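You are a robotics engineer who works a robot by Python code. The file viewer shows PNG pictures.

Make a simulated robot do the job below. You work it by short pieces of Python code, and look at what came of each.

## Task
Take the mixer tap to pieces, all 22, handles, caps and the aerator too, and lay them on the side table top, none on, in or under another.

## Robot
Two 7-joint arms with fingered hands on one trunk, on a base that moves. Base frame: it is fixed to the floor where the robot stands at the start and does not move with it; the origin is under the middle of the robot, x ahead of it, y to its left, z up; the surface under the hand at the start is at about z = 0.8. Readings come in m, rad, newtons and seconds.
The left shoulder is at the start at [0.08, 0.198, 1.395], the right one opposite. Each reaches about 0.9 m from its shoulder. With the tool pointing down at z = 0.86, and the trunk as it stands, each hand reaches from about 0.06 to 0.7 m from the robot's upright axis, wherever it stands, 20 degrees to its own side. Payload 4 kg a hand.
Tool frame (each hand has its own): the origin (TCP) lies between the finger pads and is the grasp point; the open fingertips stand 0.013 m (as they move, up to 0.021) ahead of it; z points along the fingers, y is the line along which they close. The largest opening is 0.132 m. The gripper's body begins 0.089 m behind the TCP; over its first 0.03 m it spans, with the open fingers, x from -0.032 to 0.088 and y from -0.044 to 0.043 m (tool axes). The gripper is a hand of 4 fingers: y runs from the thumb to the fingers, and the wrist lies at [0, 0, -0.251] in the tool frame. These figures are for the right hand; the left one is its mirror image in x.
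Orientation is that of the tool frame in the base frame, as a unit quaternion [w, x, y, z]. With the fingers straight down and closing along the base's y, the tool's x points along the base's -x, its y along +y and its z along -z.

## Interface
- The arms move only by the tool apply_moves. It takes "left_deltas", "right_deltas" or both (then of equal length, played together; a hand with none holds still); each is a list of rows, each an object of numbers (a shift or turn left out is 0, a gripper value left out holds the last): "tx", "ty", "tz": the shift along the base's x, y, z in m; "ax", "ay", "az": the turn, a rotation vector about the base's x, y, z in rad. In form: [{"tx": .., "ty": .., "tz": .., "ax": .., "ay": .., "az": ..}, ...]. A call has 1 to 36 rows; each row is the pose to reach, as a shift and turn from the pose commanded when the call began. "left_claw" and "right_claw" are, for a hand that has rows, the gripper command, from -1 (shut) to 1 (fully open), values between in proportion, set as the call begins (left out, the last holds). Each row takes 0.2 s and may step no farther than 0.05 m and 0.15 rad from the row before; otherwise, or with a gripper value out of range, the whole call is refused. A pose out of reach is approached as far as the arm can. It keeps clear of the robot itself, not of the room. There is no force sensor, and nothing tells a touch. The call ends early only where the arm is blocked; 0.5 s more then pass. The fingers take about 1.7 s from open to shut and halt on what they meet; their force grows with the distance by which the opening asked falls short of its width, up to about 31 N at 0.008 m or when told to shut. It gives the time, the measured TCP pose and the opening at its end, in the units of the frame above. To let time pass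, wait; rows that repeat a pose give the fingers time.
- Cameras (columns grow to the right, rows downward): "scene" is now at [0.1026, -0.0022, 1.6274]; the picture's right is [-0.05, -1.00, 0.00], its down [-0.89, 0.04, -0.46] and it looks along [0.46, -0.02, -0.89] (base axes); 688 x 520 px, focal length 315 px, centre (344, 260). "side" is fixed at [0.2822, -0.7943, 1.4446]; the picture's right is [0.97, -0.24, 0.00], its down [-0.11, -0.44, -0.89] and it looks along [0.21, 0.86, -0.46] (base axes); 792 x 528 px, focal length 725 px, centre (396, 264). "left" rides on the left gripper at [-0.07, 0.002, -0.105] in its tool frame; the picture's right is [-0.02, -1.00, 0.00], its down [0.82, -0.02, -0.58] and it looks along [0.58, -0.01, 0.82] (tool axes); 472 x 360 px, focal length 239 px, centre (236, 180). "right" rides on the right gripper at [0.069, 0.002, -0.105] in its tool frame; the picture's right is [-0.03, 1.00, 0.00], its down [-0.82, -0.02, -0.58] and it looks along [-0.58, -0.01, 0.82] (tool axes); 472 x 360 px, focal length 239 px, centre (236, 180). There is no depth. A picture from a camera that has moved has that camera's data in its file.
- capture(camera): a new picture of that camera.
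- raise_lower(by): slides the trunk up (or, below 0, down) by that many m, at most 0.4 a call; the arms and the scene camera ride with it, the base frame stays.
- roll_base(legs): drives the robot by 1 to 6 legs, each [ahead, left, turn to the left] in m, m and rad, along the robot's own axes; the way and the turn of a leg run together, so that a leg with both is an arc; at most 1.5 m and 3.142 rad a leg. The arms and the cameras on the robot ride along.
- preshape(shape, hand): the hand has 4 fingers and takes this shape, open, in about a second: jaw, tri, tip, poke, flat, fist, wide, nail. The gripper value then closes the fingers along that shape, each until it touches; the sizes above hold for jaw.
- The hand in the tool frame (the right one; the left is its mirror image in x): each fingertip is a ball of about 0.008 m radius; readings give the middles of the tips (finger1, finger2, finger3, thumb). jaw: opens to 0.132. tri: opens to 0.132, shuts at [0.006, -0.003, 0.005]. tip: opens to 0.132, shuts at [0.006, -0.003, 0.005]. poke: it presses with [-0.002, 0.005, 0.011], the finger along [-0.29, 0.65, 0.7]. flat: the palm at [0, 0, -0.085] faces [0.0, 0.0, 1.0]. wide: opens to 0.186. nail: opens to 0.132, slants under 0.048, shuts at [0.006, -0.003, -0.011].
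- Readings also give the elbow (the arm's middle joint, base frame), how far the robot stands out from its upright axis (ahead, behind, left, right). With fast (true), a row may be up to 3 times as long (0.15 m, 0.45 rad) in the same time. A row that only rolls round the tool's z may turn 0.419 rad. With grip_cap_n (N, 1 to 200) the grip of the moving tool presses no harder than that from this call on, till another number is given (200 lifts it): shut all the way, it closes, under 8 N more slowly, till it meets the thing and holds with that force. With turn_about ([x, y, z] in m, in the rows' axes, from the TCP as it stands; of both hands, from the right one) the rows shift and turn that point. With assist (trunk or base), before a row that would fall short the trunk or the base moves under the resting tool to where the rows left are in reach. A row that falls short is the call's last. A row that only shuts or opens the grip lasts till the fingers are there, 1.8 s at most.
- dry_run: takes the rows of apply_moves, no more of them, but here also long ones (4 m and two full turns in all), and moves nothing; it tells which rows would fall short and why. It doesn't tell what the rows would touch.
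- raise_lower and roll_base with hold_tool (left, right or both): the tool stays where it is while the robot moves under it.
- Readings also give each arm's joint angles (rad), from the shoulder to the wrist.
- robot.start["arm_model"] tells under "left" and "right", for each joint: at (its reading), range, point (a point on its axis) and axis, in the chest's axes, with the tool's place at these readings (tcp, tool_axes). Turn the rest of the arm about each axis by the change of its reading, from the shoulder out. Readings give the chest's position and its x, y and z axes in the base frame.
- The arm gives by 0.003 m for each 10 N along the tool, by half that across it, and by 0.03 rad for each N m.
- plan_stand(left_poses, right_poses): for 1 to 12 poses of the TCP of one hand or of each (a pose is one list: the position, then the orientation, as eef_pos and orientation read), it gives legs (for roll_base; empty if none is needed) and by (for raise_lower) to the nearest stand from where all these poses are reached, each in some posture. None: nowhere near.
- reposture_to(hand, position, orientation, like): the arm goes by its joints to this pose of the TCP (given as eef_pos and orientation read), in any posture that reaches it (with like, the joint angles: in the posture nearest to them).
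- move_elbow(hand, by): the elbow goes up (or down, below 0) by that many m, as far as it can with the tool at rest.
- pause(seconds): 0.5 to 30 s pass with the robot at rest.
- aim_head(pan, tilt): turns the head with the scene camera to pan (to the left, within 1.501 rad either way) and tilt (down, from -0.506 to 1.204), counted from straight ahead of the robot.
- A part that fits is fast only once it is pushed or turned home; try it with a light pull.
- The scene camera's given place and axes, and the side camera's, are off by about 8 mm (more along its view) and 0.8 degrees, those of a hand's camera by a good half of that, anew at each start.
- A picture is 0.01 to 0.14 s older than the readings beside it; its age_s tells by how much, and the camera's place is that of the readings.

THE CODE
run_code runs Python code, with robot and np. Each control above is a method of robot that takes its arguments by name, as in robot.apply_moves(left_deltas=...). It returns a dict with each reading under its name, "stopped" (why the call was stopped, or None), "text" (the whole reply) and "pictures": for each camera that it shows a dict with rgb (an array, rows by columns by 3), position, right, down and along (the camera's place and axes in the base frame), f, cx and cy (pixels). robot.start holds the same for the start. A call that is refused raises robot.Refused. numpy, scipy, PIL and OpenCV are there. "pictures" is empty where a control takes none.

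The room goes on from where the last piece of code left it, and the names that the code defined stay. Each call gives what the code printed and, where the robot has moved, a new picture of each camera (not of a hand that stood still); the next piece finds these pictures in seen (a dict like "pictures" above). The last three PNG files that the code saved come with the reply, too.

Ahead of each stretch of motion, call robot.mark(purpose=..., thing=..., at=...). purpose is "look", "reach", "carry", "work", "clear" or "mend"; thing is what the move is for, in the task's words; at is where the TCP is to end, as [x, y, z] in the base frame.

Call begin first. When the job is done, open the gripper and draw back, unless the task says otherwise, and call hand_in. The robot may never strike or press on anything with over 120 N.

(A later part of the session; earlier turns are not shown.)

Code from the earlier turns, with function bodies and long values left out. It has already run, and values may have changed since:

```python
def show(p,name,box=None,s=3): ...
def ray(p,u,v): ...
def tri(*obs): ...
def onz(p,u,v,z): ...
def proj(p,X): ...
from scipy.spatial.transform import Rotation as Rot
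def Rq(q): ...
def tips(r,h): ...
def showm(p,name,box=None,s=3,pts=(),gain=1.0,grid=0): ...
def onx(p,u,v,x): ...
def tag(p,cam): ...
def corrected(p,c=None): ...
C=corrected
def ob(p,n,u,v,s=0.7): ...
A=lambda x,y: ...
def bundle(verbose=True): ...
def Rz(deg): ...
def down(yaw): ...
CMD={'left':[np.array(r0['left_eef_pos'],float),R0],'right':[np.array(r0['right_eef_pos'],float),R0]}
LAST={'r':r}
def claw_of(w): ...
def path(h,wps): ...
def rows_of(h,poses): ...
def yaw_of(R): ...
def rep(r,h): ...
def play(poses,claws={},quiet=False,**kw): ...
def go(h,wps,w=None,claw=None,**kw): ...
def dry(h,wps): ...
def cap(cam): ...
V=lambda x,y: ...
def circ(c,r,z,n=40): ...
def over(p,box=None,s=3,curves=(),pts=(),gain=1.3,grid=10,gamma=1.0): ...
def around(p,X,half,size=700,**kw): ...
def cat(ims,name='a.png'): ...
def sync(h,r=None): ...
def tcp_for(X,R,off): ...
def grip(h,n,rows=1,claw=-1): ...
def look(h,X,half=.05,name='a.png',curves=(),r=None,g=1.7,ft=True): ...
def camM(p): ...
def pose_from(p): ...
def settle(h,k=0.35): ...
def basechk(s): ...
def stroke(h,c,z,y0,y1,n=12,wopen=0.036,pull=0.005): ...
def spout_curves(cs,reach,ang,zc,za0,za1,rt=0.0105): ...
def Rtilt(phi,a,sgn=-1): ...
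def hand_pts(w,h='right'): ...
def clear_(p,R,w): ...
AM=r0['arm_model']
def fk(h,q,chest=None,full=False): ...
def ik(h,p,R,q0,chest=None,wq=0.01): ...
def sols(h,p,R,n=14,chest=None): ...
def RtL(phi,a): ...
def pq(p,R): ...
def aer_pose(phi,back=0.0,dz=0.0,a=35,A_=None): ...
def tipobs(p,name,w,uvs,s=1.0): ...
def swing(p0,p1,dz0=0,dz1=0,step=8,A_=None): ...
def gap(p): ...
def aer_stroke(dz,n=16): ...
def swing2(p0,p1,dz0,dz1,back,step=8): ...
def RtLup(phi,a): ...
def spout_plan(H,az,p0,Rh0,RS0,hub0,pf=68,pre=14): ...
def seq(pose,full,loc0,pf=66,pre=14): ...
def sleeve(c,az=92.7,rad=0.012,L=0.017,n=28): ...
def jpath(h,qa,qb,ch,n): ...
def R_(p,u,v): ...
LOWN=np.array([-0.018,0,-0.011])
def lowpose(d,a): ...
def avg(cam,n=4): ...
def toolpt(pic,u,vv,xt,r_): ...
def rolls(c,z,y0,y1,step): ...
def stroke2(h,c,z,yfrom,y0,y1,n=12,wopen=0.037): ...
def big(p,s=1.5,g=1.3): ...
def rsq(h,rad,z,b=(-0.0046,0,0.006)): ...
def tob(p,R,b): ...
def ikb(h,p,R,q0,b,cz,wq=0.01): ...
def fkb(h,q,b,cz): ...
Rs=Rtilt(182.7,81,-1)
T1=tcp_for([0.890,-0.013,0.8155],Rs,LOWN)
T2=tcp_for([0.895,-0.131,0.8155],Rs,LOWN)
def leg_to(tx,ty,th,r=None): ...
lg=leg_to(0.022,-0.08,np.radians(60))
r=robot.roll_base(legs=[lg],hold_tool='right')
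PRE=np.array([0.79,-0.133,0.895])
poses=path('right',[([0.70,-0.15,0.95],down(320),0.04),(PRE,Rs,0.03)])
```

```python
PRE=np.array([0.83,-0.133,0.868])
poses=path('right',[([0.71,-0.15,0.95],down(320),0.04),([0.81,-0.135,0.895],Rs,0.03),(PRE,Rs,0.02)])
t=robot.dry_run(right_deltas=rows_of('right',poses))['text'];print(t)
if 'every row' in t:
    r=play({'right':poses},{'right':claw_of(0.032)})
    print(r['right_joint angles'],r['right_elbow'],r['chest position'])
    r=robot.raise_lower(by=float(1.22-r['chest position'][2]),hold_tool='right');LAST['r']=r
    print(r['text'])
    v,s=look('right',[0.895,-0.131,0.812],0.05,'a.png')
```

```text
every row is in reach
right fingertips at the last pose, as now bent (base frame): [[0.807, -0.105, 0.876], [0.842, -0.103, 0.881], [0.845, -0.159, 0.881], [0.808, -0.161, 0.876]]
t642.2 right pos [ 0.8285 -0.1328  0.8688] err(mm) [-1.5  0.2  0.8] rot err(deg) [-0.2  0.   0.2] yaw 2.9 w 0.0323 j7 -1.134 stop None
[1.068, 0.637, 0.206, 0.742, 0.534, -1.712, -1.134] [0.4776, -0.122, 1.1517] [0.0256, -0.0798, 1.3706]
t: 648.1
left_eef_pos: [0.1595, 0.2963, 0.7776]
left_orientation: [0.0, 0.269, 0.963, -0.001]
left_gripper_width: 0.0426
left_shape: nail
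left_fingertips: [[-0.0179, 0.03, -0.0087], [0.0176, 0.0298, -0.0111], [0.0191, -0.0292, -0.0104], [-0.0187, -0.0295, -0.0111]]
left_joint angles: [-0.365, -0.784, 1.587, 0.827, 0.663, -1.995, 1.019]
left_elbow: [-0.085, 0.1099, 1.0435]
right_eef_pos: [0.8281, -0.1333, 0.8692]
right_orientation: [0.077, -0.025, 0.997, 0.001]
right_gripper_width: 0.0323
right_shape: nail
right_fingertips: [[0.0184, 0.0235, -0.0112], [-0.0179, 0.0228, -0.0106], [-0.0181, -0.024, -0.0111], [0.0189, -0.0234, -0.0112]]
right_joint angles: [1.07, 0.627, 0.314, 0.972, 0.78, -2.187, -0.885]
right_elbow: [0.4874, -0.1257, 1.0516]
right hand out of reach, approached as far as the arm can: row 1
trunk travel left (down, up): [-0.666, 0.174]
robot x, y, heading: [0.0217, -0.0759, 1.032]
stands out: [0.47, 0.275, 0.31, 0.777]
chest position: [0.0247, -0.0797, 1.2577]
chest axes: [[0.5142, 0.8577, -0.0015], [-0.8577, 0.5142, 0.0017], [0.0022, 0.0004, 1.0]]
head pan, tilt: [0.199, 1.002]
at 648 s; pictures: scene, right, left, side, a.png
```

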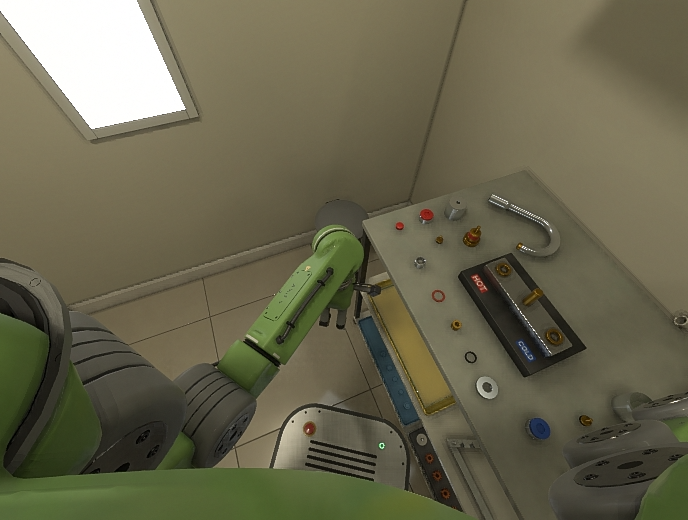

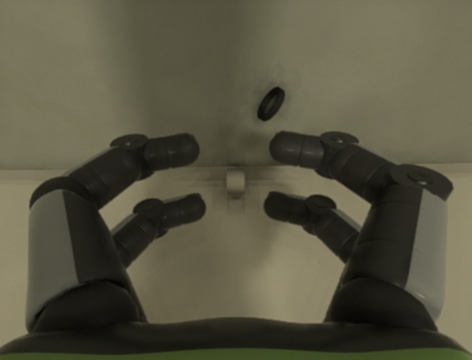

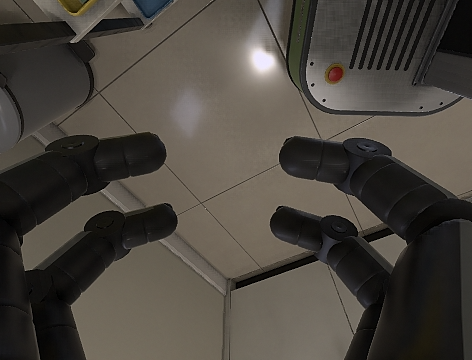

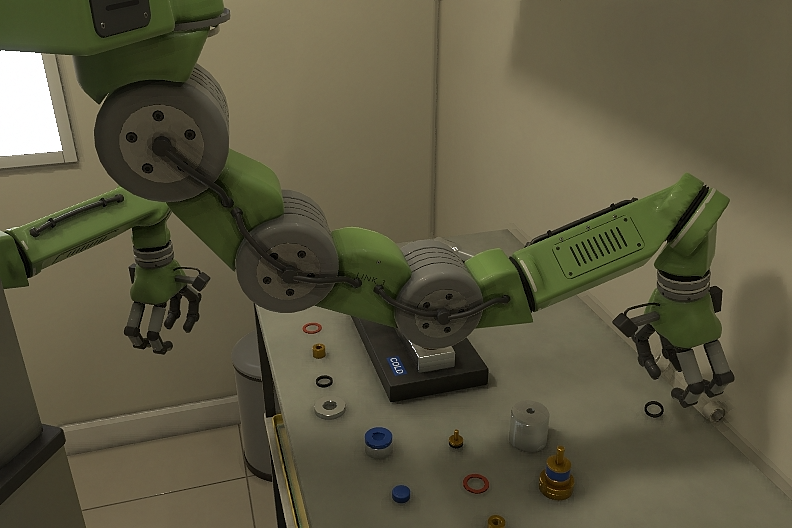

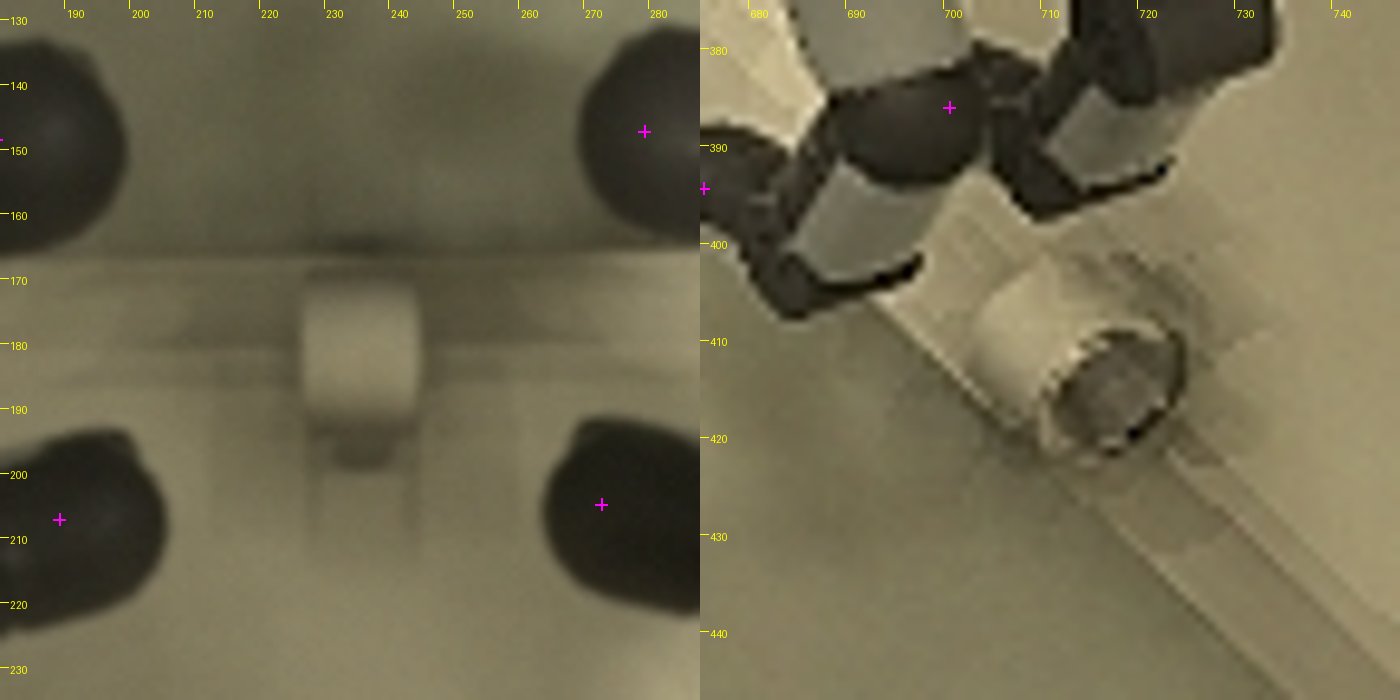

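```python
sync('left')
v=avg('right',6);s=avg('side',6)
print('edge',[onz(C(v),u,w,0.7995).round(4).tolist() for u,w in [(190,166.8),(236,166.5),(285,165.8)]])
print('sleeve',[onz(C(v),u,w,0.810).round(4).tolist() for u,w in [(226.5,180.5),(235.7,180.5),(245,180.5)]])
print('tri',tri((C(v),245,180.5),(C(s),717.5,415)))
print('O-ring A',onz(C(v),271,103.5,0.812).round(4))
cat([over(v,(205,150,265,210),12,gain=2.0),over(s,(690,390,740,440),14,gain=1.6)],'a.png')
T2=tcp_for([0.895,-0.132,0.8155],Rs,LOWN)
poses=path('right',[(T2+[0,0,0.03],Rs,0.02),(T2,Rs,0.01)])
print(robot.dry_run(right_deltas=rows_of('right',poses))['text'])
```

```text
edge [[0.8894, -0.172, 0.7995], [0.888, -0.1289, 0.7995], [0.8861, -0.0832, 0.7995]]
sleeve [[0.8963, -0.1376, 0.81], [0.8961, -0.129, 0.81], [0.8959, -0.1204, 0.81]]
tri (array([ 0.9176, -0.1187,  0.7902]), [0.0016, 0.0016])
O-ring A [ 0.8182 -0.1064  0.812 ]
every row is in reach
right fingertips at the last pose, as now bent (base frame): [[0.856, -0.11, 0.811], [0.892, -0.109, 0.817], [0.894, -0.156, 0.817], [0.858, -0.158, 0.811]]
at 648 s; pictures: scene, side, a.png
```

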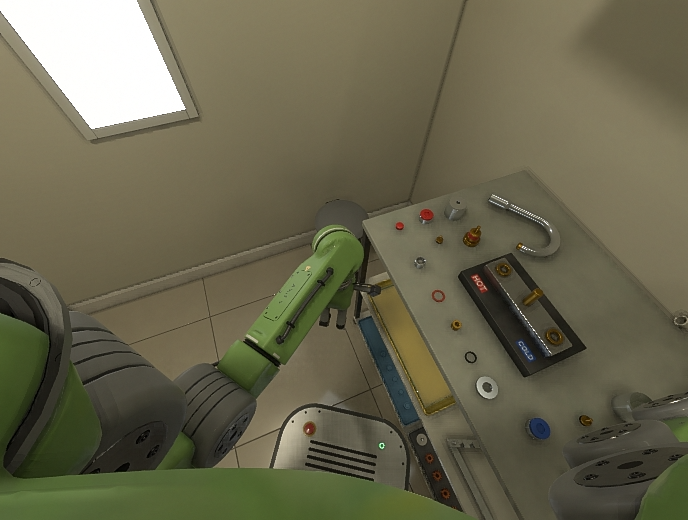

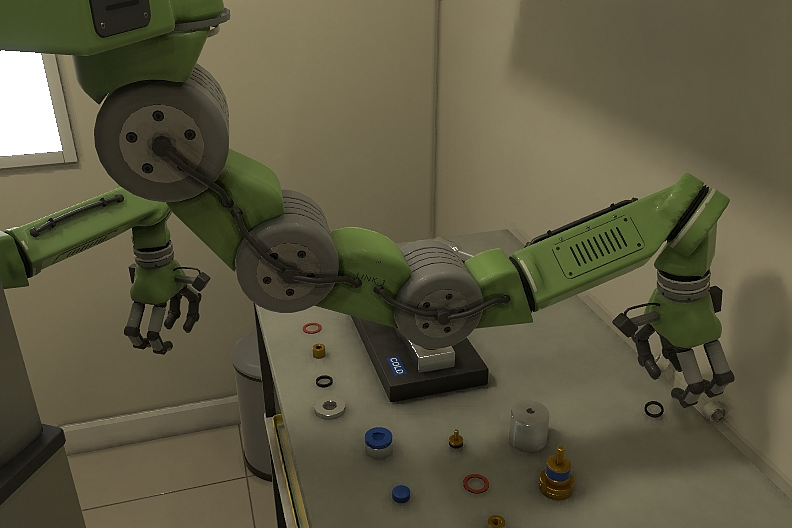

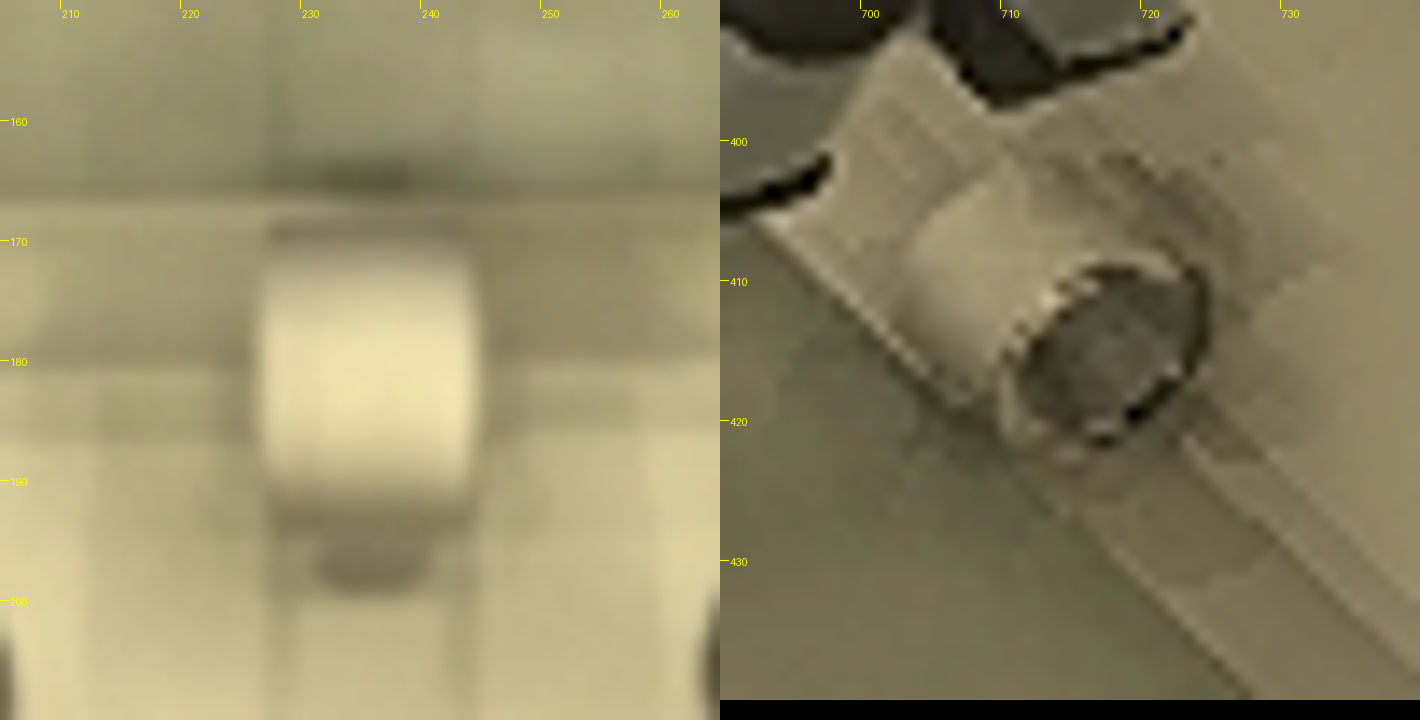

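```python
print('tri',tri((C(v),226.5,180.5),(C(s),717.3,415.3)))
XO=onz(C(v),271,103.5,0.812);print(proj(C(s),XO))
print('tri O',tri((C(v),271,103.5),(C(s),653.7,409.3)))
du=np.array([653.7,409.3])-np.array(proj(C(s),XO));print(du)
print('tri corrected',tri((C(v),226.5,180.5),(C(s),717.3-du[0],415.3-du[1])))
print('edge from side',[onz(C(s),u-du[0],w-du[1],0.7995).round(4).tolist() for u,w in [(693,405.5),(728,440)]])
cat([over(v,(245,75,300,130),12,gain=2.0),over(s,(635,390,675,430),16,gain=1.6)],'a.png')
```

```text
tri (array([ 0.8997, -0.1376,  0.8084]), [0.0013, 0.0013])
[651.68566522 409.06863529]
tri O (array([ 0.82  , -0.1066,  0.811 ]), [0.0012, 0.0012])
[2.01433478 0.23136471]
tri corrected (array([ 0.8969, -0.1376,  0.8101]), [0.0005, 0.0005])
edge from side [[0.8876, -0.0991, 0.7995], [0.8898, -0.1746, 0.7995]]
at 648 s; pictures: a.png
```

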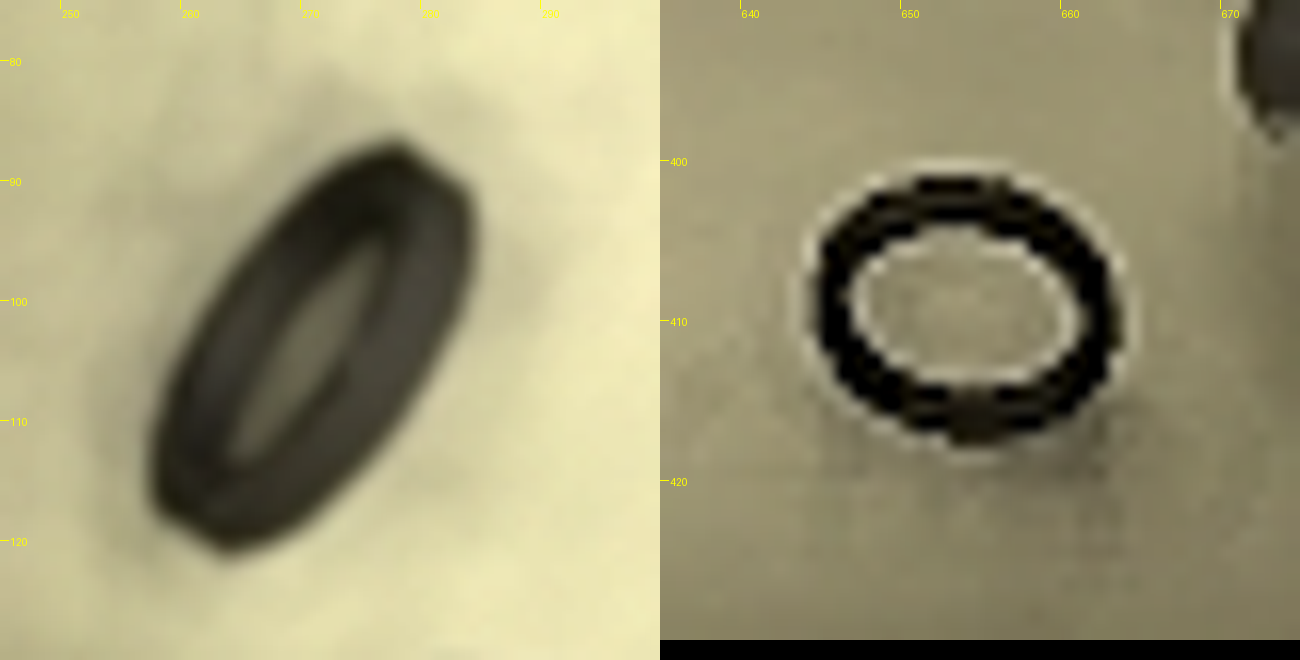

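```python
S2=np.array([0.8967,-0.129,0.810])
T2=tcp_for([0.8952,-0.129,0.8155],Rs,LOWN)
r=go('right',[(T2+[-0.006,0,0.035],Rs,0.02),(T2+[-0.001,0,0.011],Rs,0.008)])
print(tips(r,'right').round(4),r['right_joint angles'],r['chest position'])
v,s=look('right',S2,0.04,'a.png')
```

```text
t650.0 right pos [ 0.8755 -0.1304  0.8167] err(mm) [-2.7 -0.6  3.9] rot err(deg) [-0.2  0.   0. ] yaw 2.8 w 0.0324 j7 -1.126 stop None
[[ 0.8545 -0.1078  0.8248]
 [ 0.8906 -0.1052  0.8301]
 [ 0.8928 -0.1535  0.8306]
 [ 0.8562 -0.1547  0.8249]] [1.061, 0.97, 0.002, 0.613, 0.532, -1.712, -1.126] [0.0247, -0.079, 1.2567]
at 650 s; pictures: scene, right, side, a.png
```

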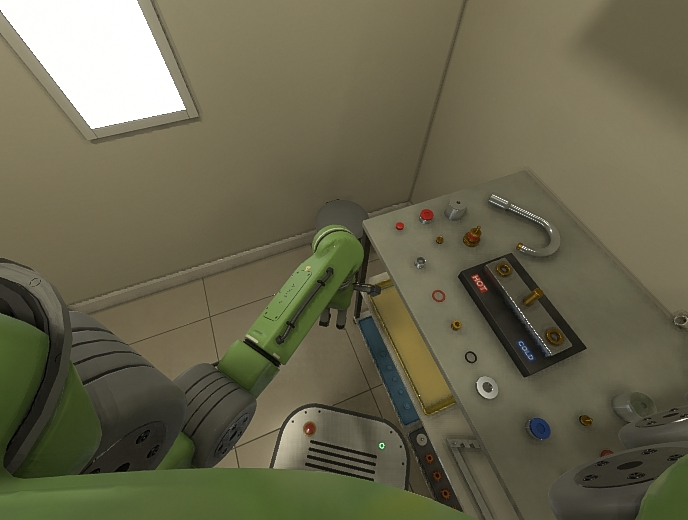

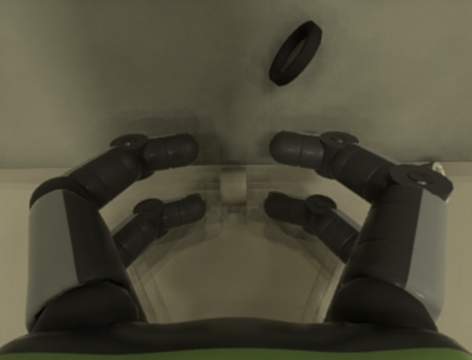

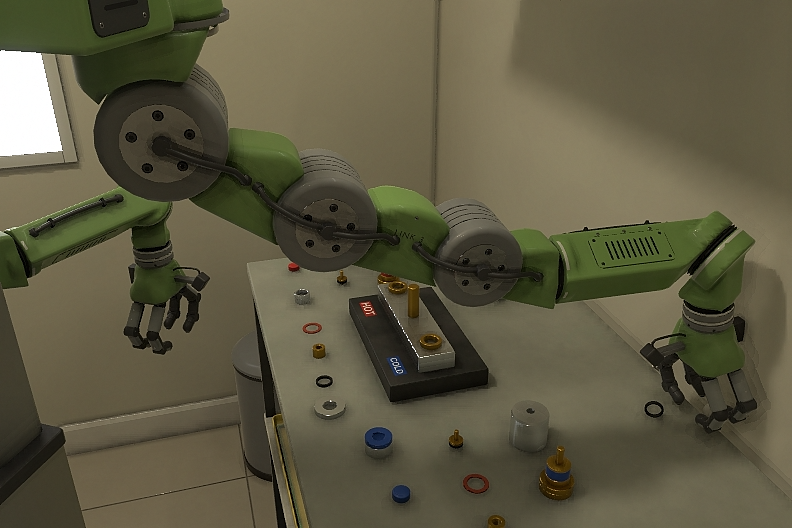

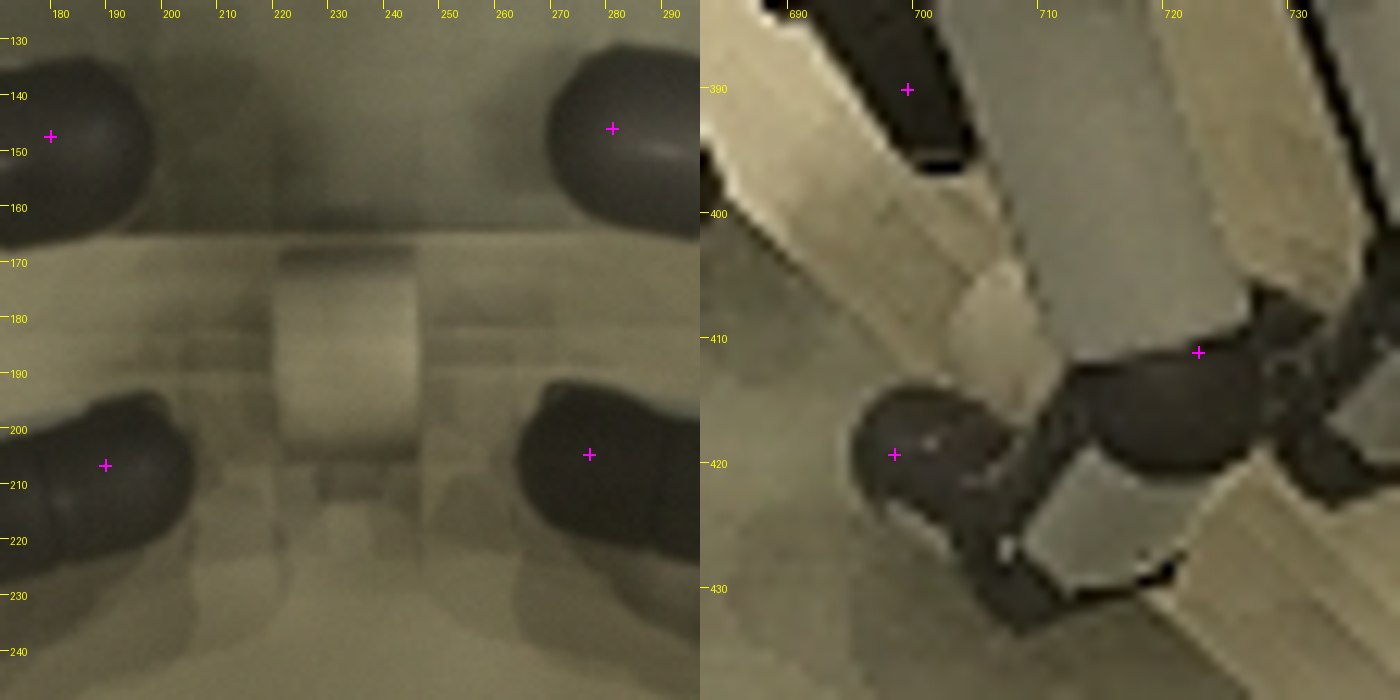

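```python
c_=robot.capture(camera='right');print(c_['text'][:900])
poses=path('right',[(T2,Rs,0.004)])
print(robot.dry_run(right_deltas=rows_of('right',poses))['text'])
b=(0.0217,-0.076,np.degrees(1.032))
p_,R_,pts=fkb('right',np.array(LAST['r']['right_joint angles']),b,1.2567);print(p_,pts.round(3),np.linalg.norm(pts[-1]-pts[1]))
over(s,(630,190,780,440),4,gain=1.6).save('a.png')
```

```text
taken
every row is in reach
right fingertips at the last pose, as now bent (base frame): [[0.856, -0.107, 0.811], [0.892, -0.105, 0.817], [0.894, -0.153, 0.817], [0.858, -0.155, 0.811]]
[ 0.87614866 -0.12487108  0.81761789] [[ 0.233 -0.11   1.357]
 [ 0.233 -0.11   1.257]
 [ 0.371 -0.113  1.162]
 [ 0.53  -0.118  1.097]
 [ 0.629 -0.121  1.063]
 [ 0.836 -0.127  1.066]
 [ 0.847 -0.126  0.997]] 0.6673859966942901
at 650 s; pictures: scene, side, a.png
```

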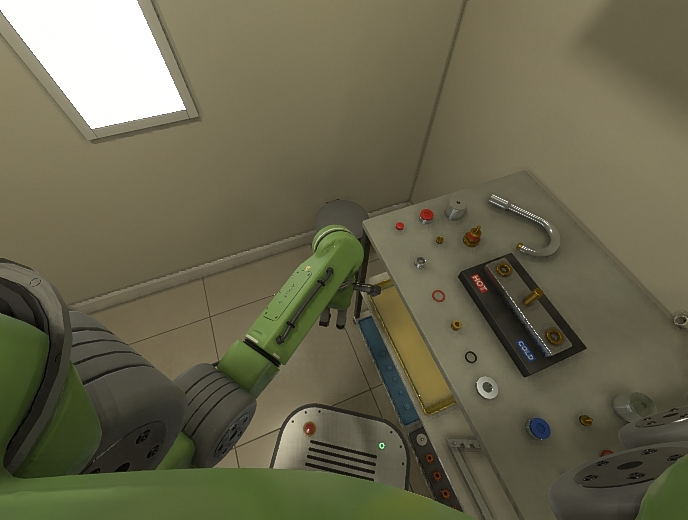

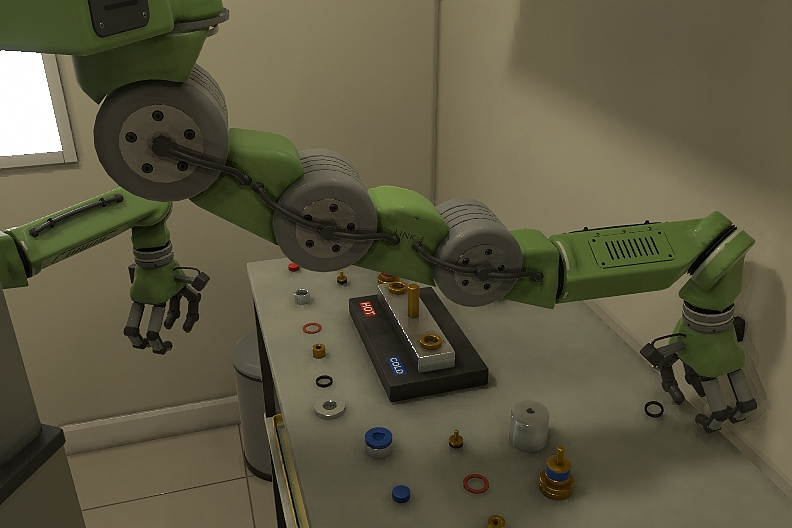

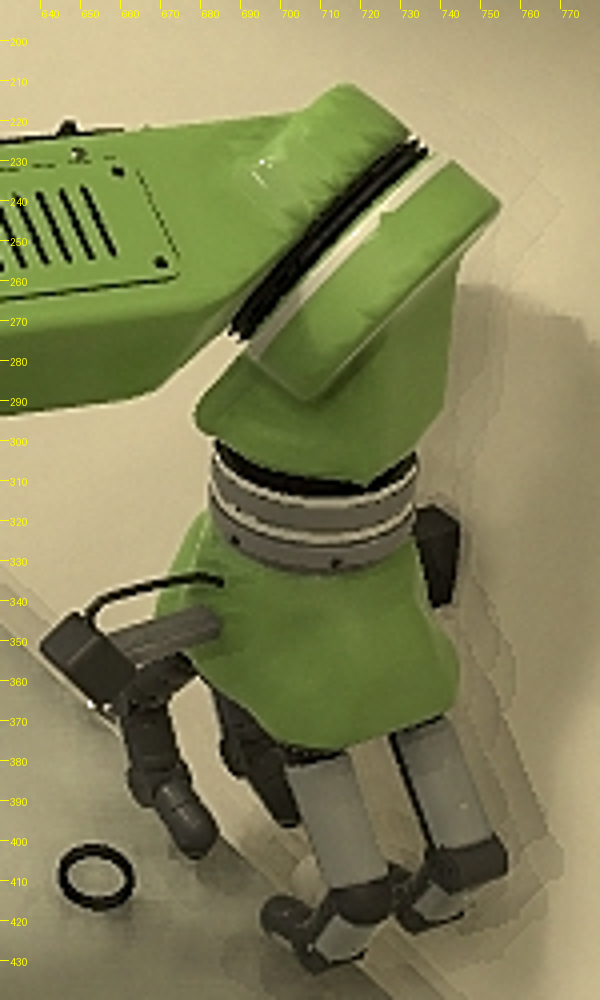

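```python
def ony(pc,u,w,y):
    X0=onz(pc,u,w,0.0);d=X0-pc['position'];return pc['position']+d*(y-pc['position'][1])/d[1]
print('box',ony(C(s),745-du[0],322,-0.14).round(4),ony(C(s),743-du[0],341,-0.14).round(4))
r=go('right',[(T2,Rs,0.003)])
print(tips(r,'right').round(4),r['right_joint angles'],r['chest position'])
v,s=look('right',S2,0.04,'a.png')
```

```text
box [ 0.9009 -0.14    0.9618] [ 0.9054 -0.14    0.9321]
t651.1 right pos [ 0.877  -0.1304  0.8041] err(mm) [-2.2 -0.6  2.3] rot err(deg) [-0.2 -0.1  0. ] yaw 2.8 w 0.032 j7 -1.161 stop None
[[ 0.856  -0.1078  0.8122]
 [ 0.8921 -0.1052  0.8175]
 [ 0.8938 -0.1526  0.8179]
 [ 0.8577 -0.1547  0.8123]] [1.061, 1.014, -0.045, 0.557, 0.499, -1.635, -1.161] [0.0229, -0.0793, 1.2564]
at 651 s; pictures: scene, right, side, a.png
```

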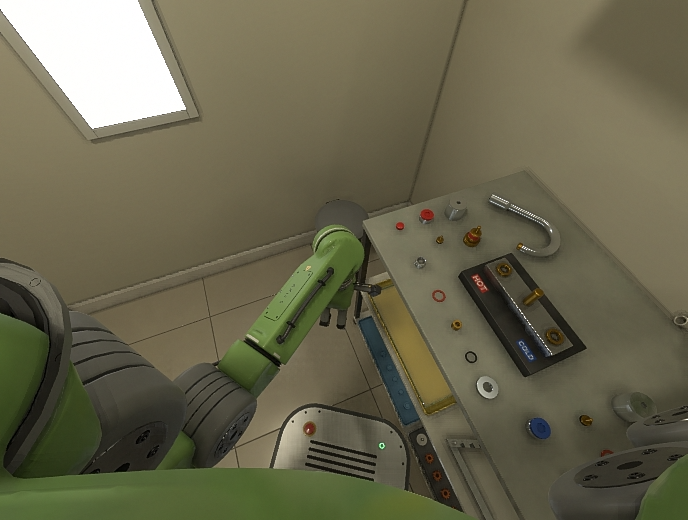

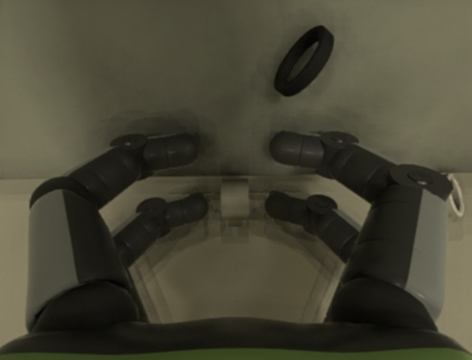

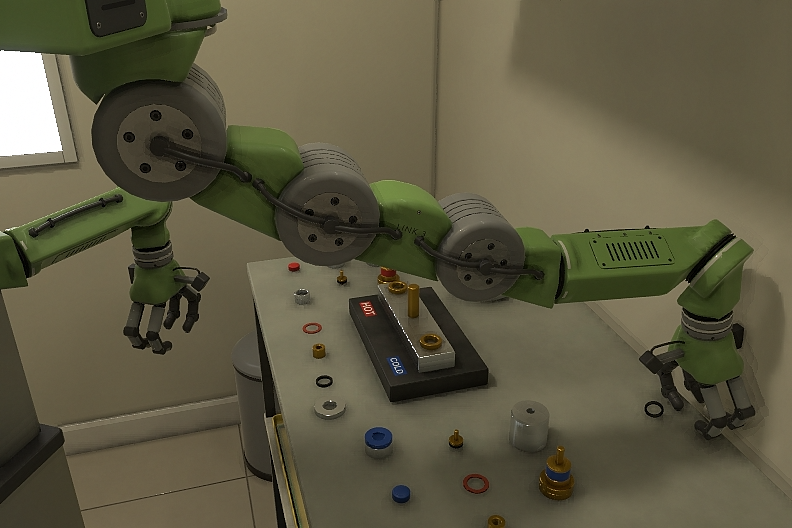

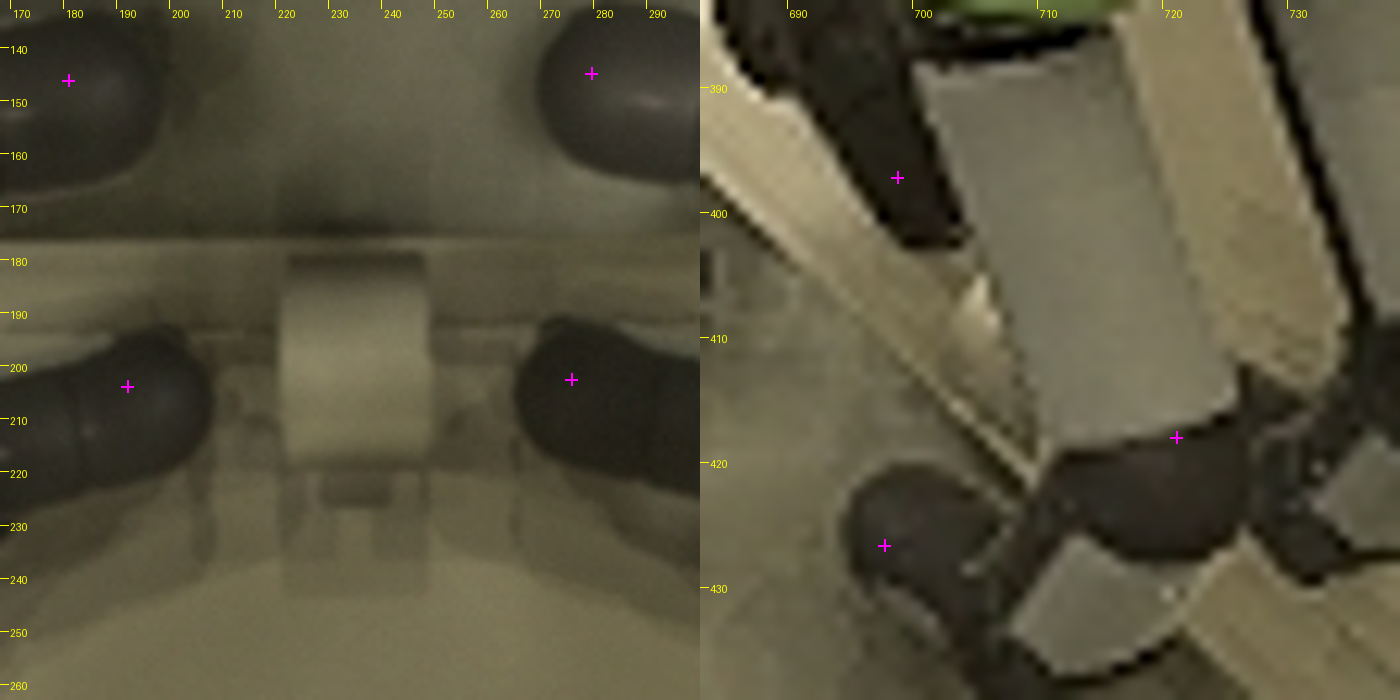

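```python
pc=C(v);print({k:(np.round(x,4) if k!='rgb' else None) for k,x in pc.items() if k in('position','right','down','along','f','cx','cy')})
print({k:(np.round(x,4)) for k,x in v.items() if k in('position','right','down','along','f','cx','cy')})
T=tips(LAST['r'],'right');print((T-pc['position'])@pc['along'],[proj(pc,t) for t in T])
print((S2-pc['position'])@pc['along'],proj(pc,S2))
v=avg('right',6)
cat([over(v,(180,160,290,250),8,gain=2.2,pts=T,curves=sleeve(S2,92.7,0.012,0.017))],'a.png')
```

```text
{'position': array([ 0.7882, -0.1299,  0.9043]), 'right': array([-0.0228,  0.9997, -0.0015]), 'down': array([0.7084, 0.0172, 0.7056]), 'along': array([ 0.7055,  0.015 , -0.7086]), 'f': np.float64(239.3), 'cx': np.float64(236.0), 'cy': np.float64(180.0)}
{'position': array([ 0.7919, -0.1316,  0.8983]), 'right': array([-0.0214,  0.9998, -0.0016]), 'down': array([0.7139, 0.0164, 0.7001]), 'along': array([ 0.6999,  0.0138, -0.7141]), 'f': np.float64(239.3), 'cx': np.float64(236.0), 'cy': np.float64(180.0)}
[0.11345754 0.13518051 0.13540732 0.11391956] [array([279.57254037, 144.9072999 ]), array([275.79082335, 202.62048217]), array([191.95945503, 203.7970408 ]), array([180.88227119, 146.10399577])]
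0.1434203232744975 [233.64620886 197.21663943]
at 651 s; pictures: a.png
```

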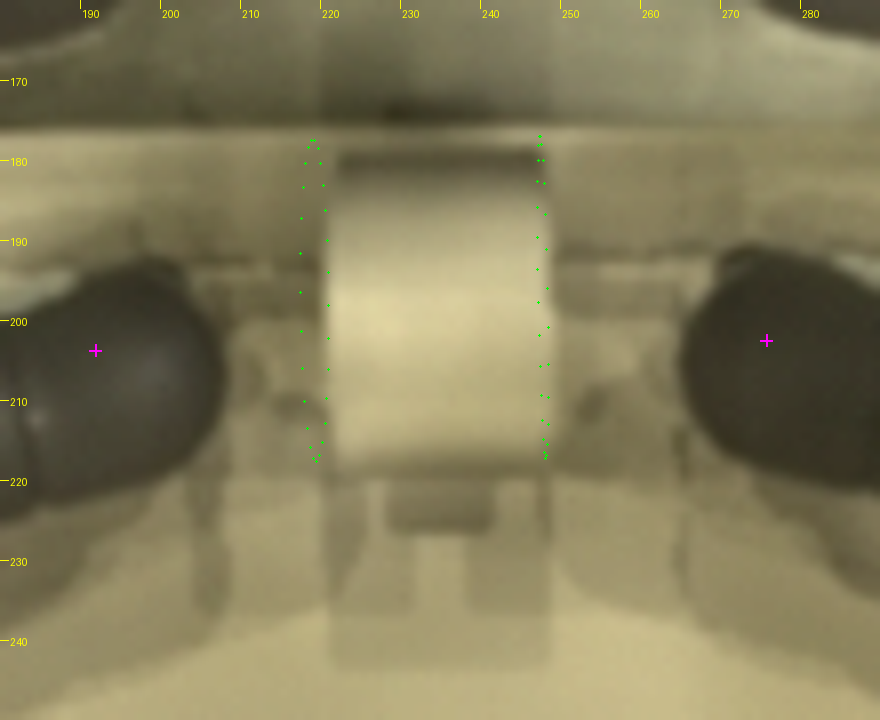

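```python
r=go('right',[(T2+[-0.0007,0.0003,-0.0022],Rs,0.0011)])
print(tips(r,'right').round(4),r['right_joint angles'],r['chest position'])
v=avg('right',4);T=tips(r,'right')
cat([over(v,(170,130,300,250),6,gain=2.2,pts=T,curves=sleeve(S2,92.7,0.012,0.017))],'a.png')
```

```text
t652.0 right pos [ 0.8778 -0.1294  0.8037] err(mm) [-0.7  0.1  4.1] rot err(deg) [-0.1 -0.2 -0.1] yaw 2.7 w 0.0324 j7 -1.157 stop None
[[ 0.8568 -0.1068  0.8118]
 [ 0.8929 -0.1043  0.8172]
 [ 0.8957 -0.1524  0.8176]
 [ 0.8585 -0.1537  0.8118]] [1.059, 1.004, -0.04, 0.565, 0.499, -1.637, -1.157] [0.0226, -0.0792, 1.2569]
at 652 s; pictures: scene, side, a.png
```

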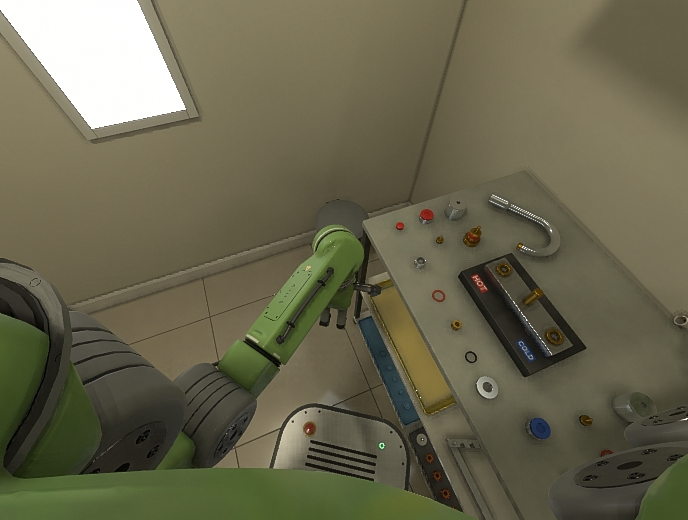

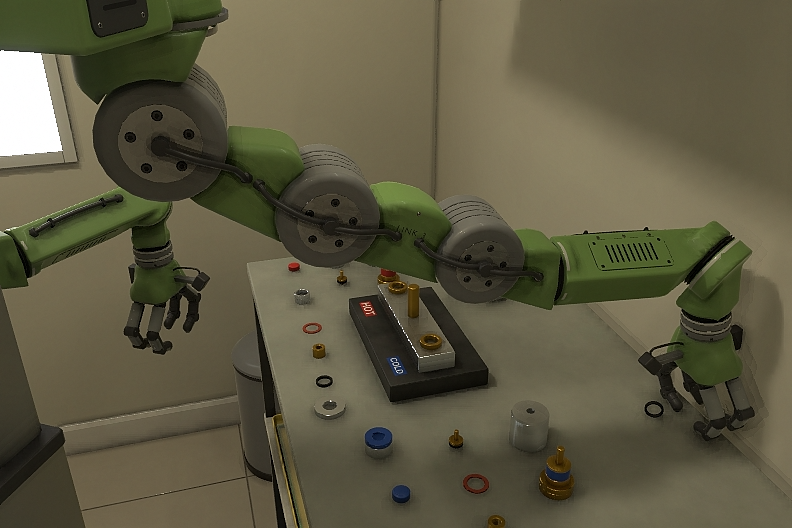

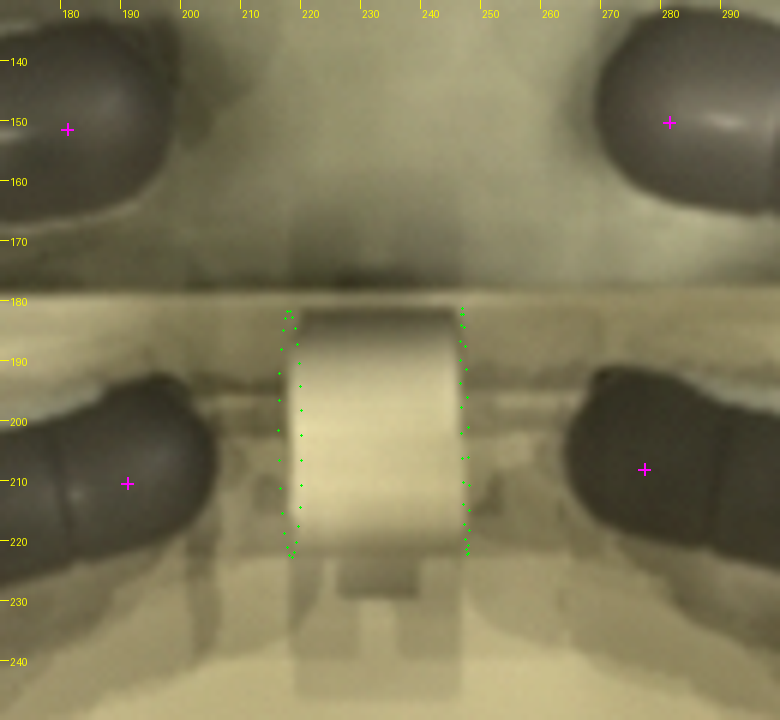

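```python
r=go('right',[(T2+[-0.0008,0.0,-0.0042],Rs,0.001)])
print(tips(r,'right').round(4))
v=avg('right',3);T=tips(r,'right')
im1=over(v,(170,130,300,250),6,gain=2.2,pts=T)
cat([im1],'a.png')
```

```text
t652.8 right pos [ 0.8776 -0.1301  0.8014] err(mm) [-0.8 -0.3  3.8] rot err(deg) [-0.1 -0.2 -0.1] yaw 2.7 w 0.0326 j7 -1.162 stop None
[[ 0.8566 -0.1075  0.8095]
 [ 0.8927 -0.105   0.8149]
 [ 0.8947 -0.1535  0.8142]
 [ 0.8583 -0.1544  0.8095]]
at 653 s; pictures: scene, side, a.png
```

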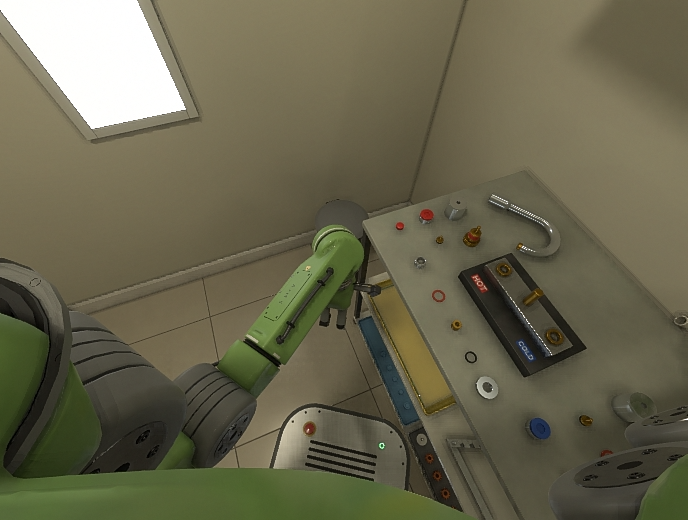

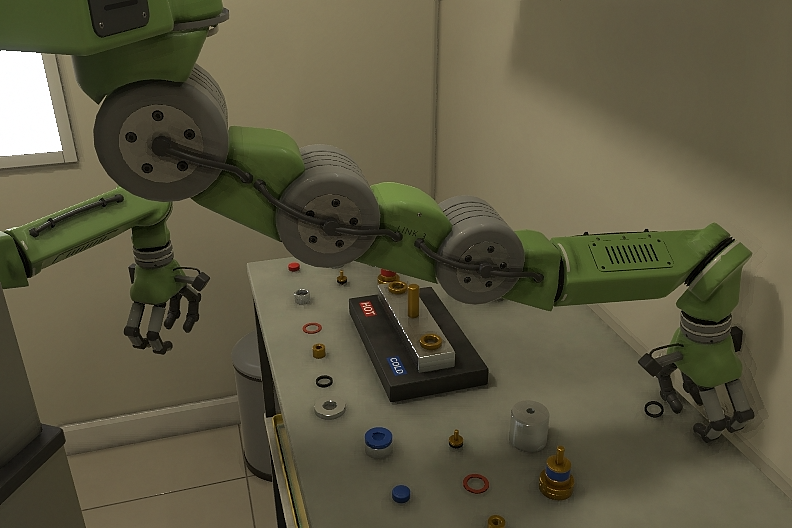

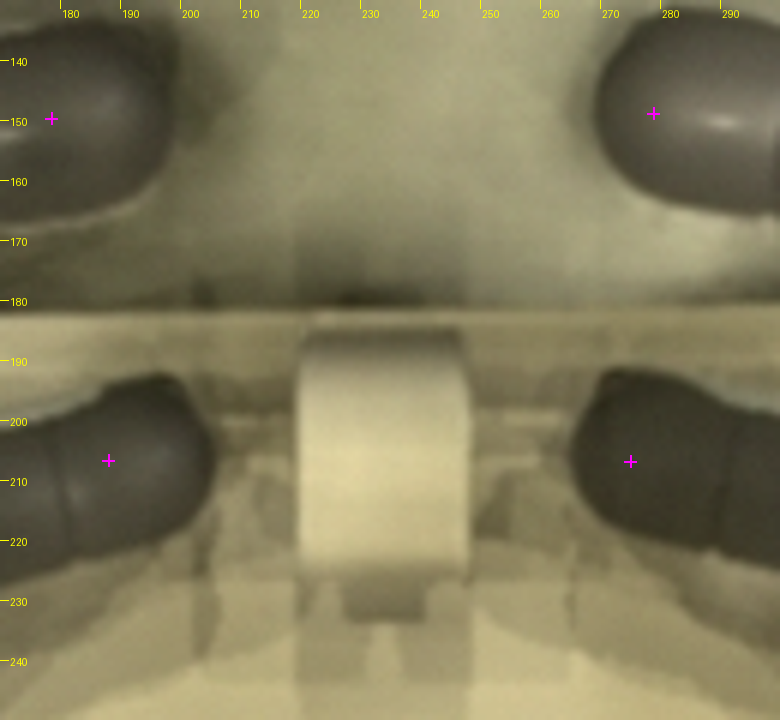

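```python
r=grip('right',3,rows=7)
v=avg('right',3);T=tips(r,'right')
cat([over(v,(170,130,300,250),6,gain=2.2,pts=T)],'a.png')
```

```text
t654.9 right pos [ 0.8772 -0.13    0.8012] err(mm) [-1.2 -0.2  3.6] rot err(deg) [-0.2  0.  -0.1] yaw 2.7 w 0.0002 j7 -1.164 stop None
[[0.018, 0.0047, -0.0108], [-0.0177, 0.0059, -0.0098], [-0.0178, -0.0068, -0.0103], [0.0183, -0.0082, -0.0112]]
at 655 s; pictures: scene, right, side, a.png
```

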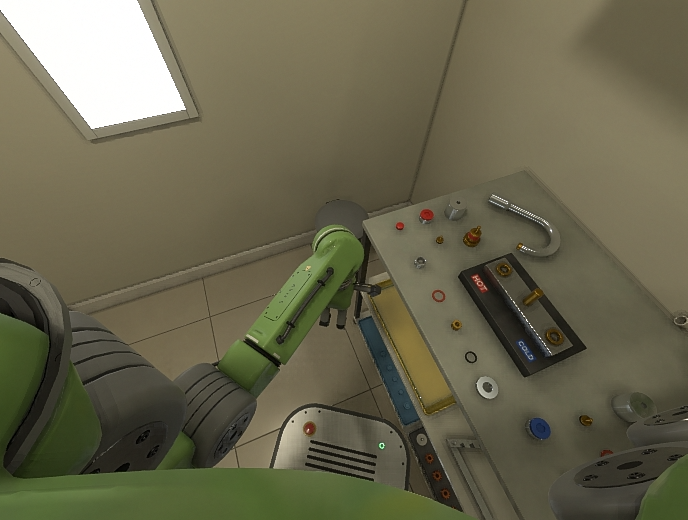

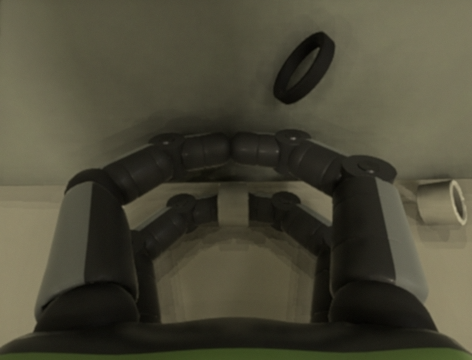

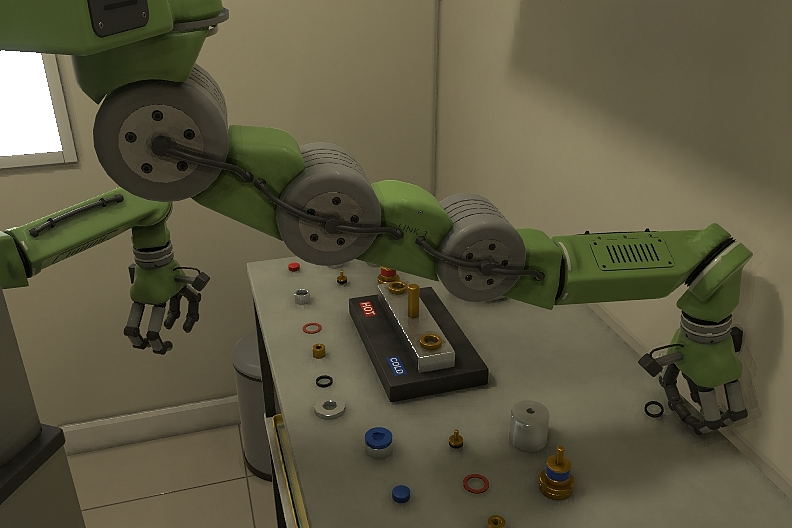

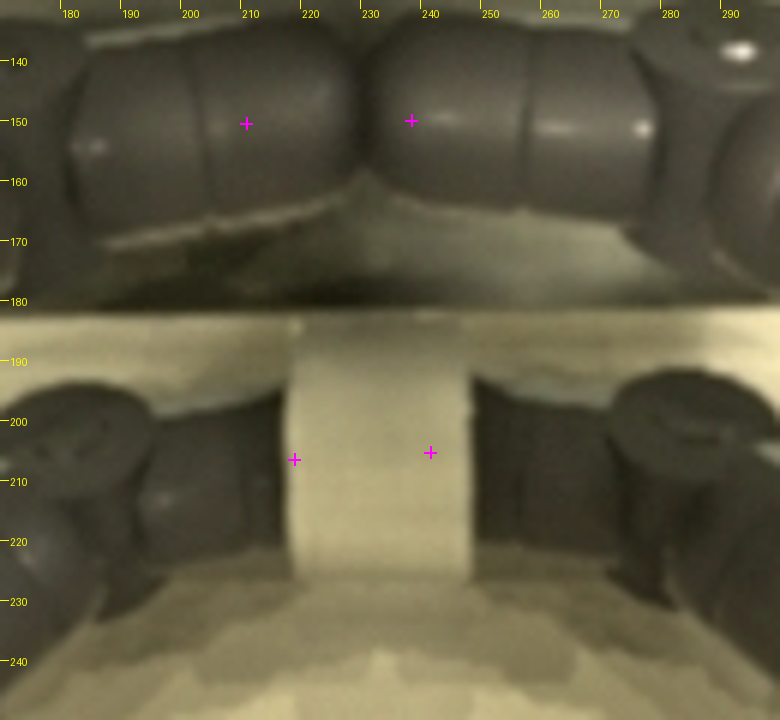

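```python
robot.mark(purpose='carry',thing='sleeve from the wall gap',at=[0.745,-0.192,0.801])
p0=CMD['right'][0].copy()
r=go('right',[(p0+[-0.002,0,0.012],Rs,0.003),(p0+[-0.012,-0.003,0.04],Rs,0.01)])
print(r['right_fingertips'])
v,s=look('right',tips(r,'right')[1:3].mean(0),0.045,'a.png')
Rp=down(-87)
poses=path('right',[([0.80,-0.17,0.86],down(-45),0.03),([0.75,-0.19,0.83],Rp,0.02),([0.745,-0.192,0.81],Rp,0.01),([0.745,-0.192,0.802],Rp,0.004)])
print(len(poses),robot.dry_run(right_deltas=rows_of('right',poses))['text'])
```

```text
t657.2 right pos [ 0.8662 -0.1327  0.8392] err(mm) [-0.2  0.1  1.6] rot err(deg) [-0.1  0.1  0.1] yaw 2.8 w 0.0002 j7 -1.047 stop None
[[0.0181, 0.0041, -0.0101], [-0.0187, 0.0045, -0.0092], [-0.0178, -0.0068, -0.0103], [0.0183, -0.0082, -0.0112]]
17 every row is in reach
right fingertips at the last pose, as now bent (base frame): [[0.746, -0.174, 0.814], [0.749, -0.21, 0.813], [0.737, -0.211, 0.813], [0.734, -0.174, 0.814]]
at 657 s; pictures: scene, right, side, a.png
```

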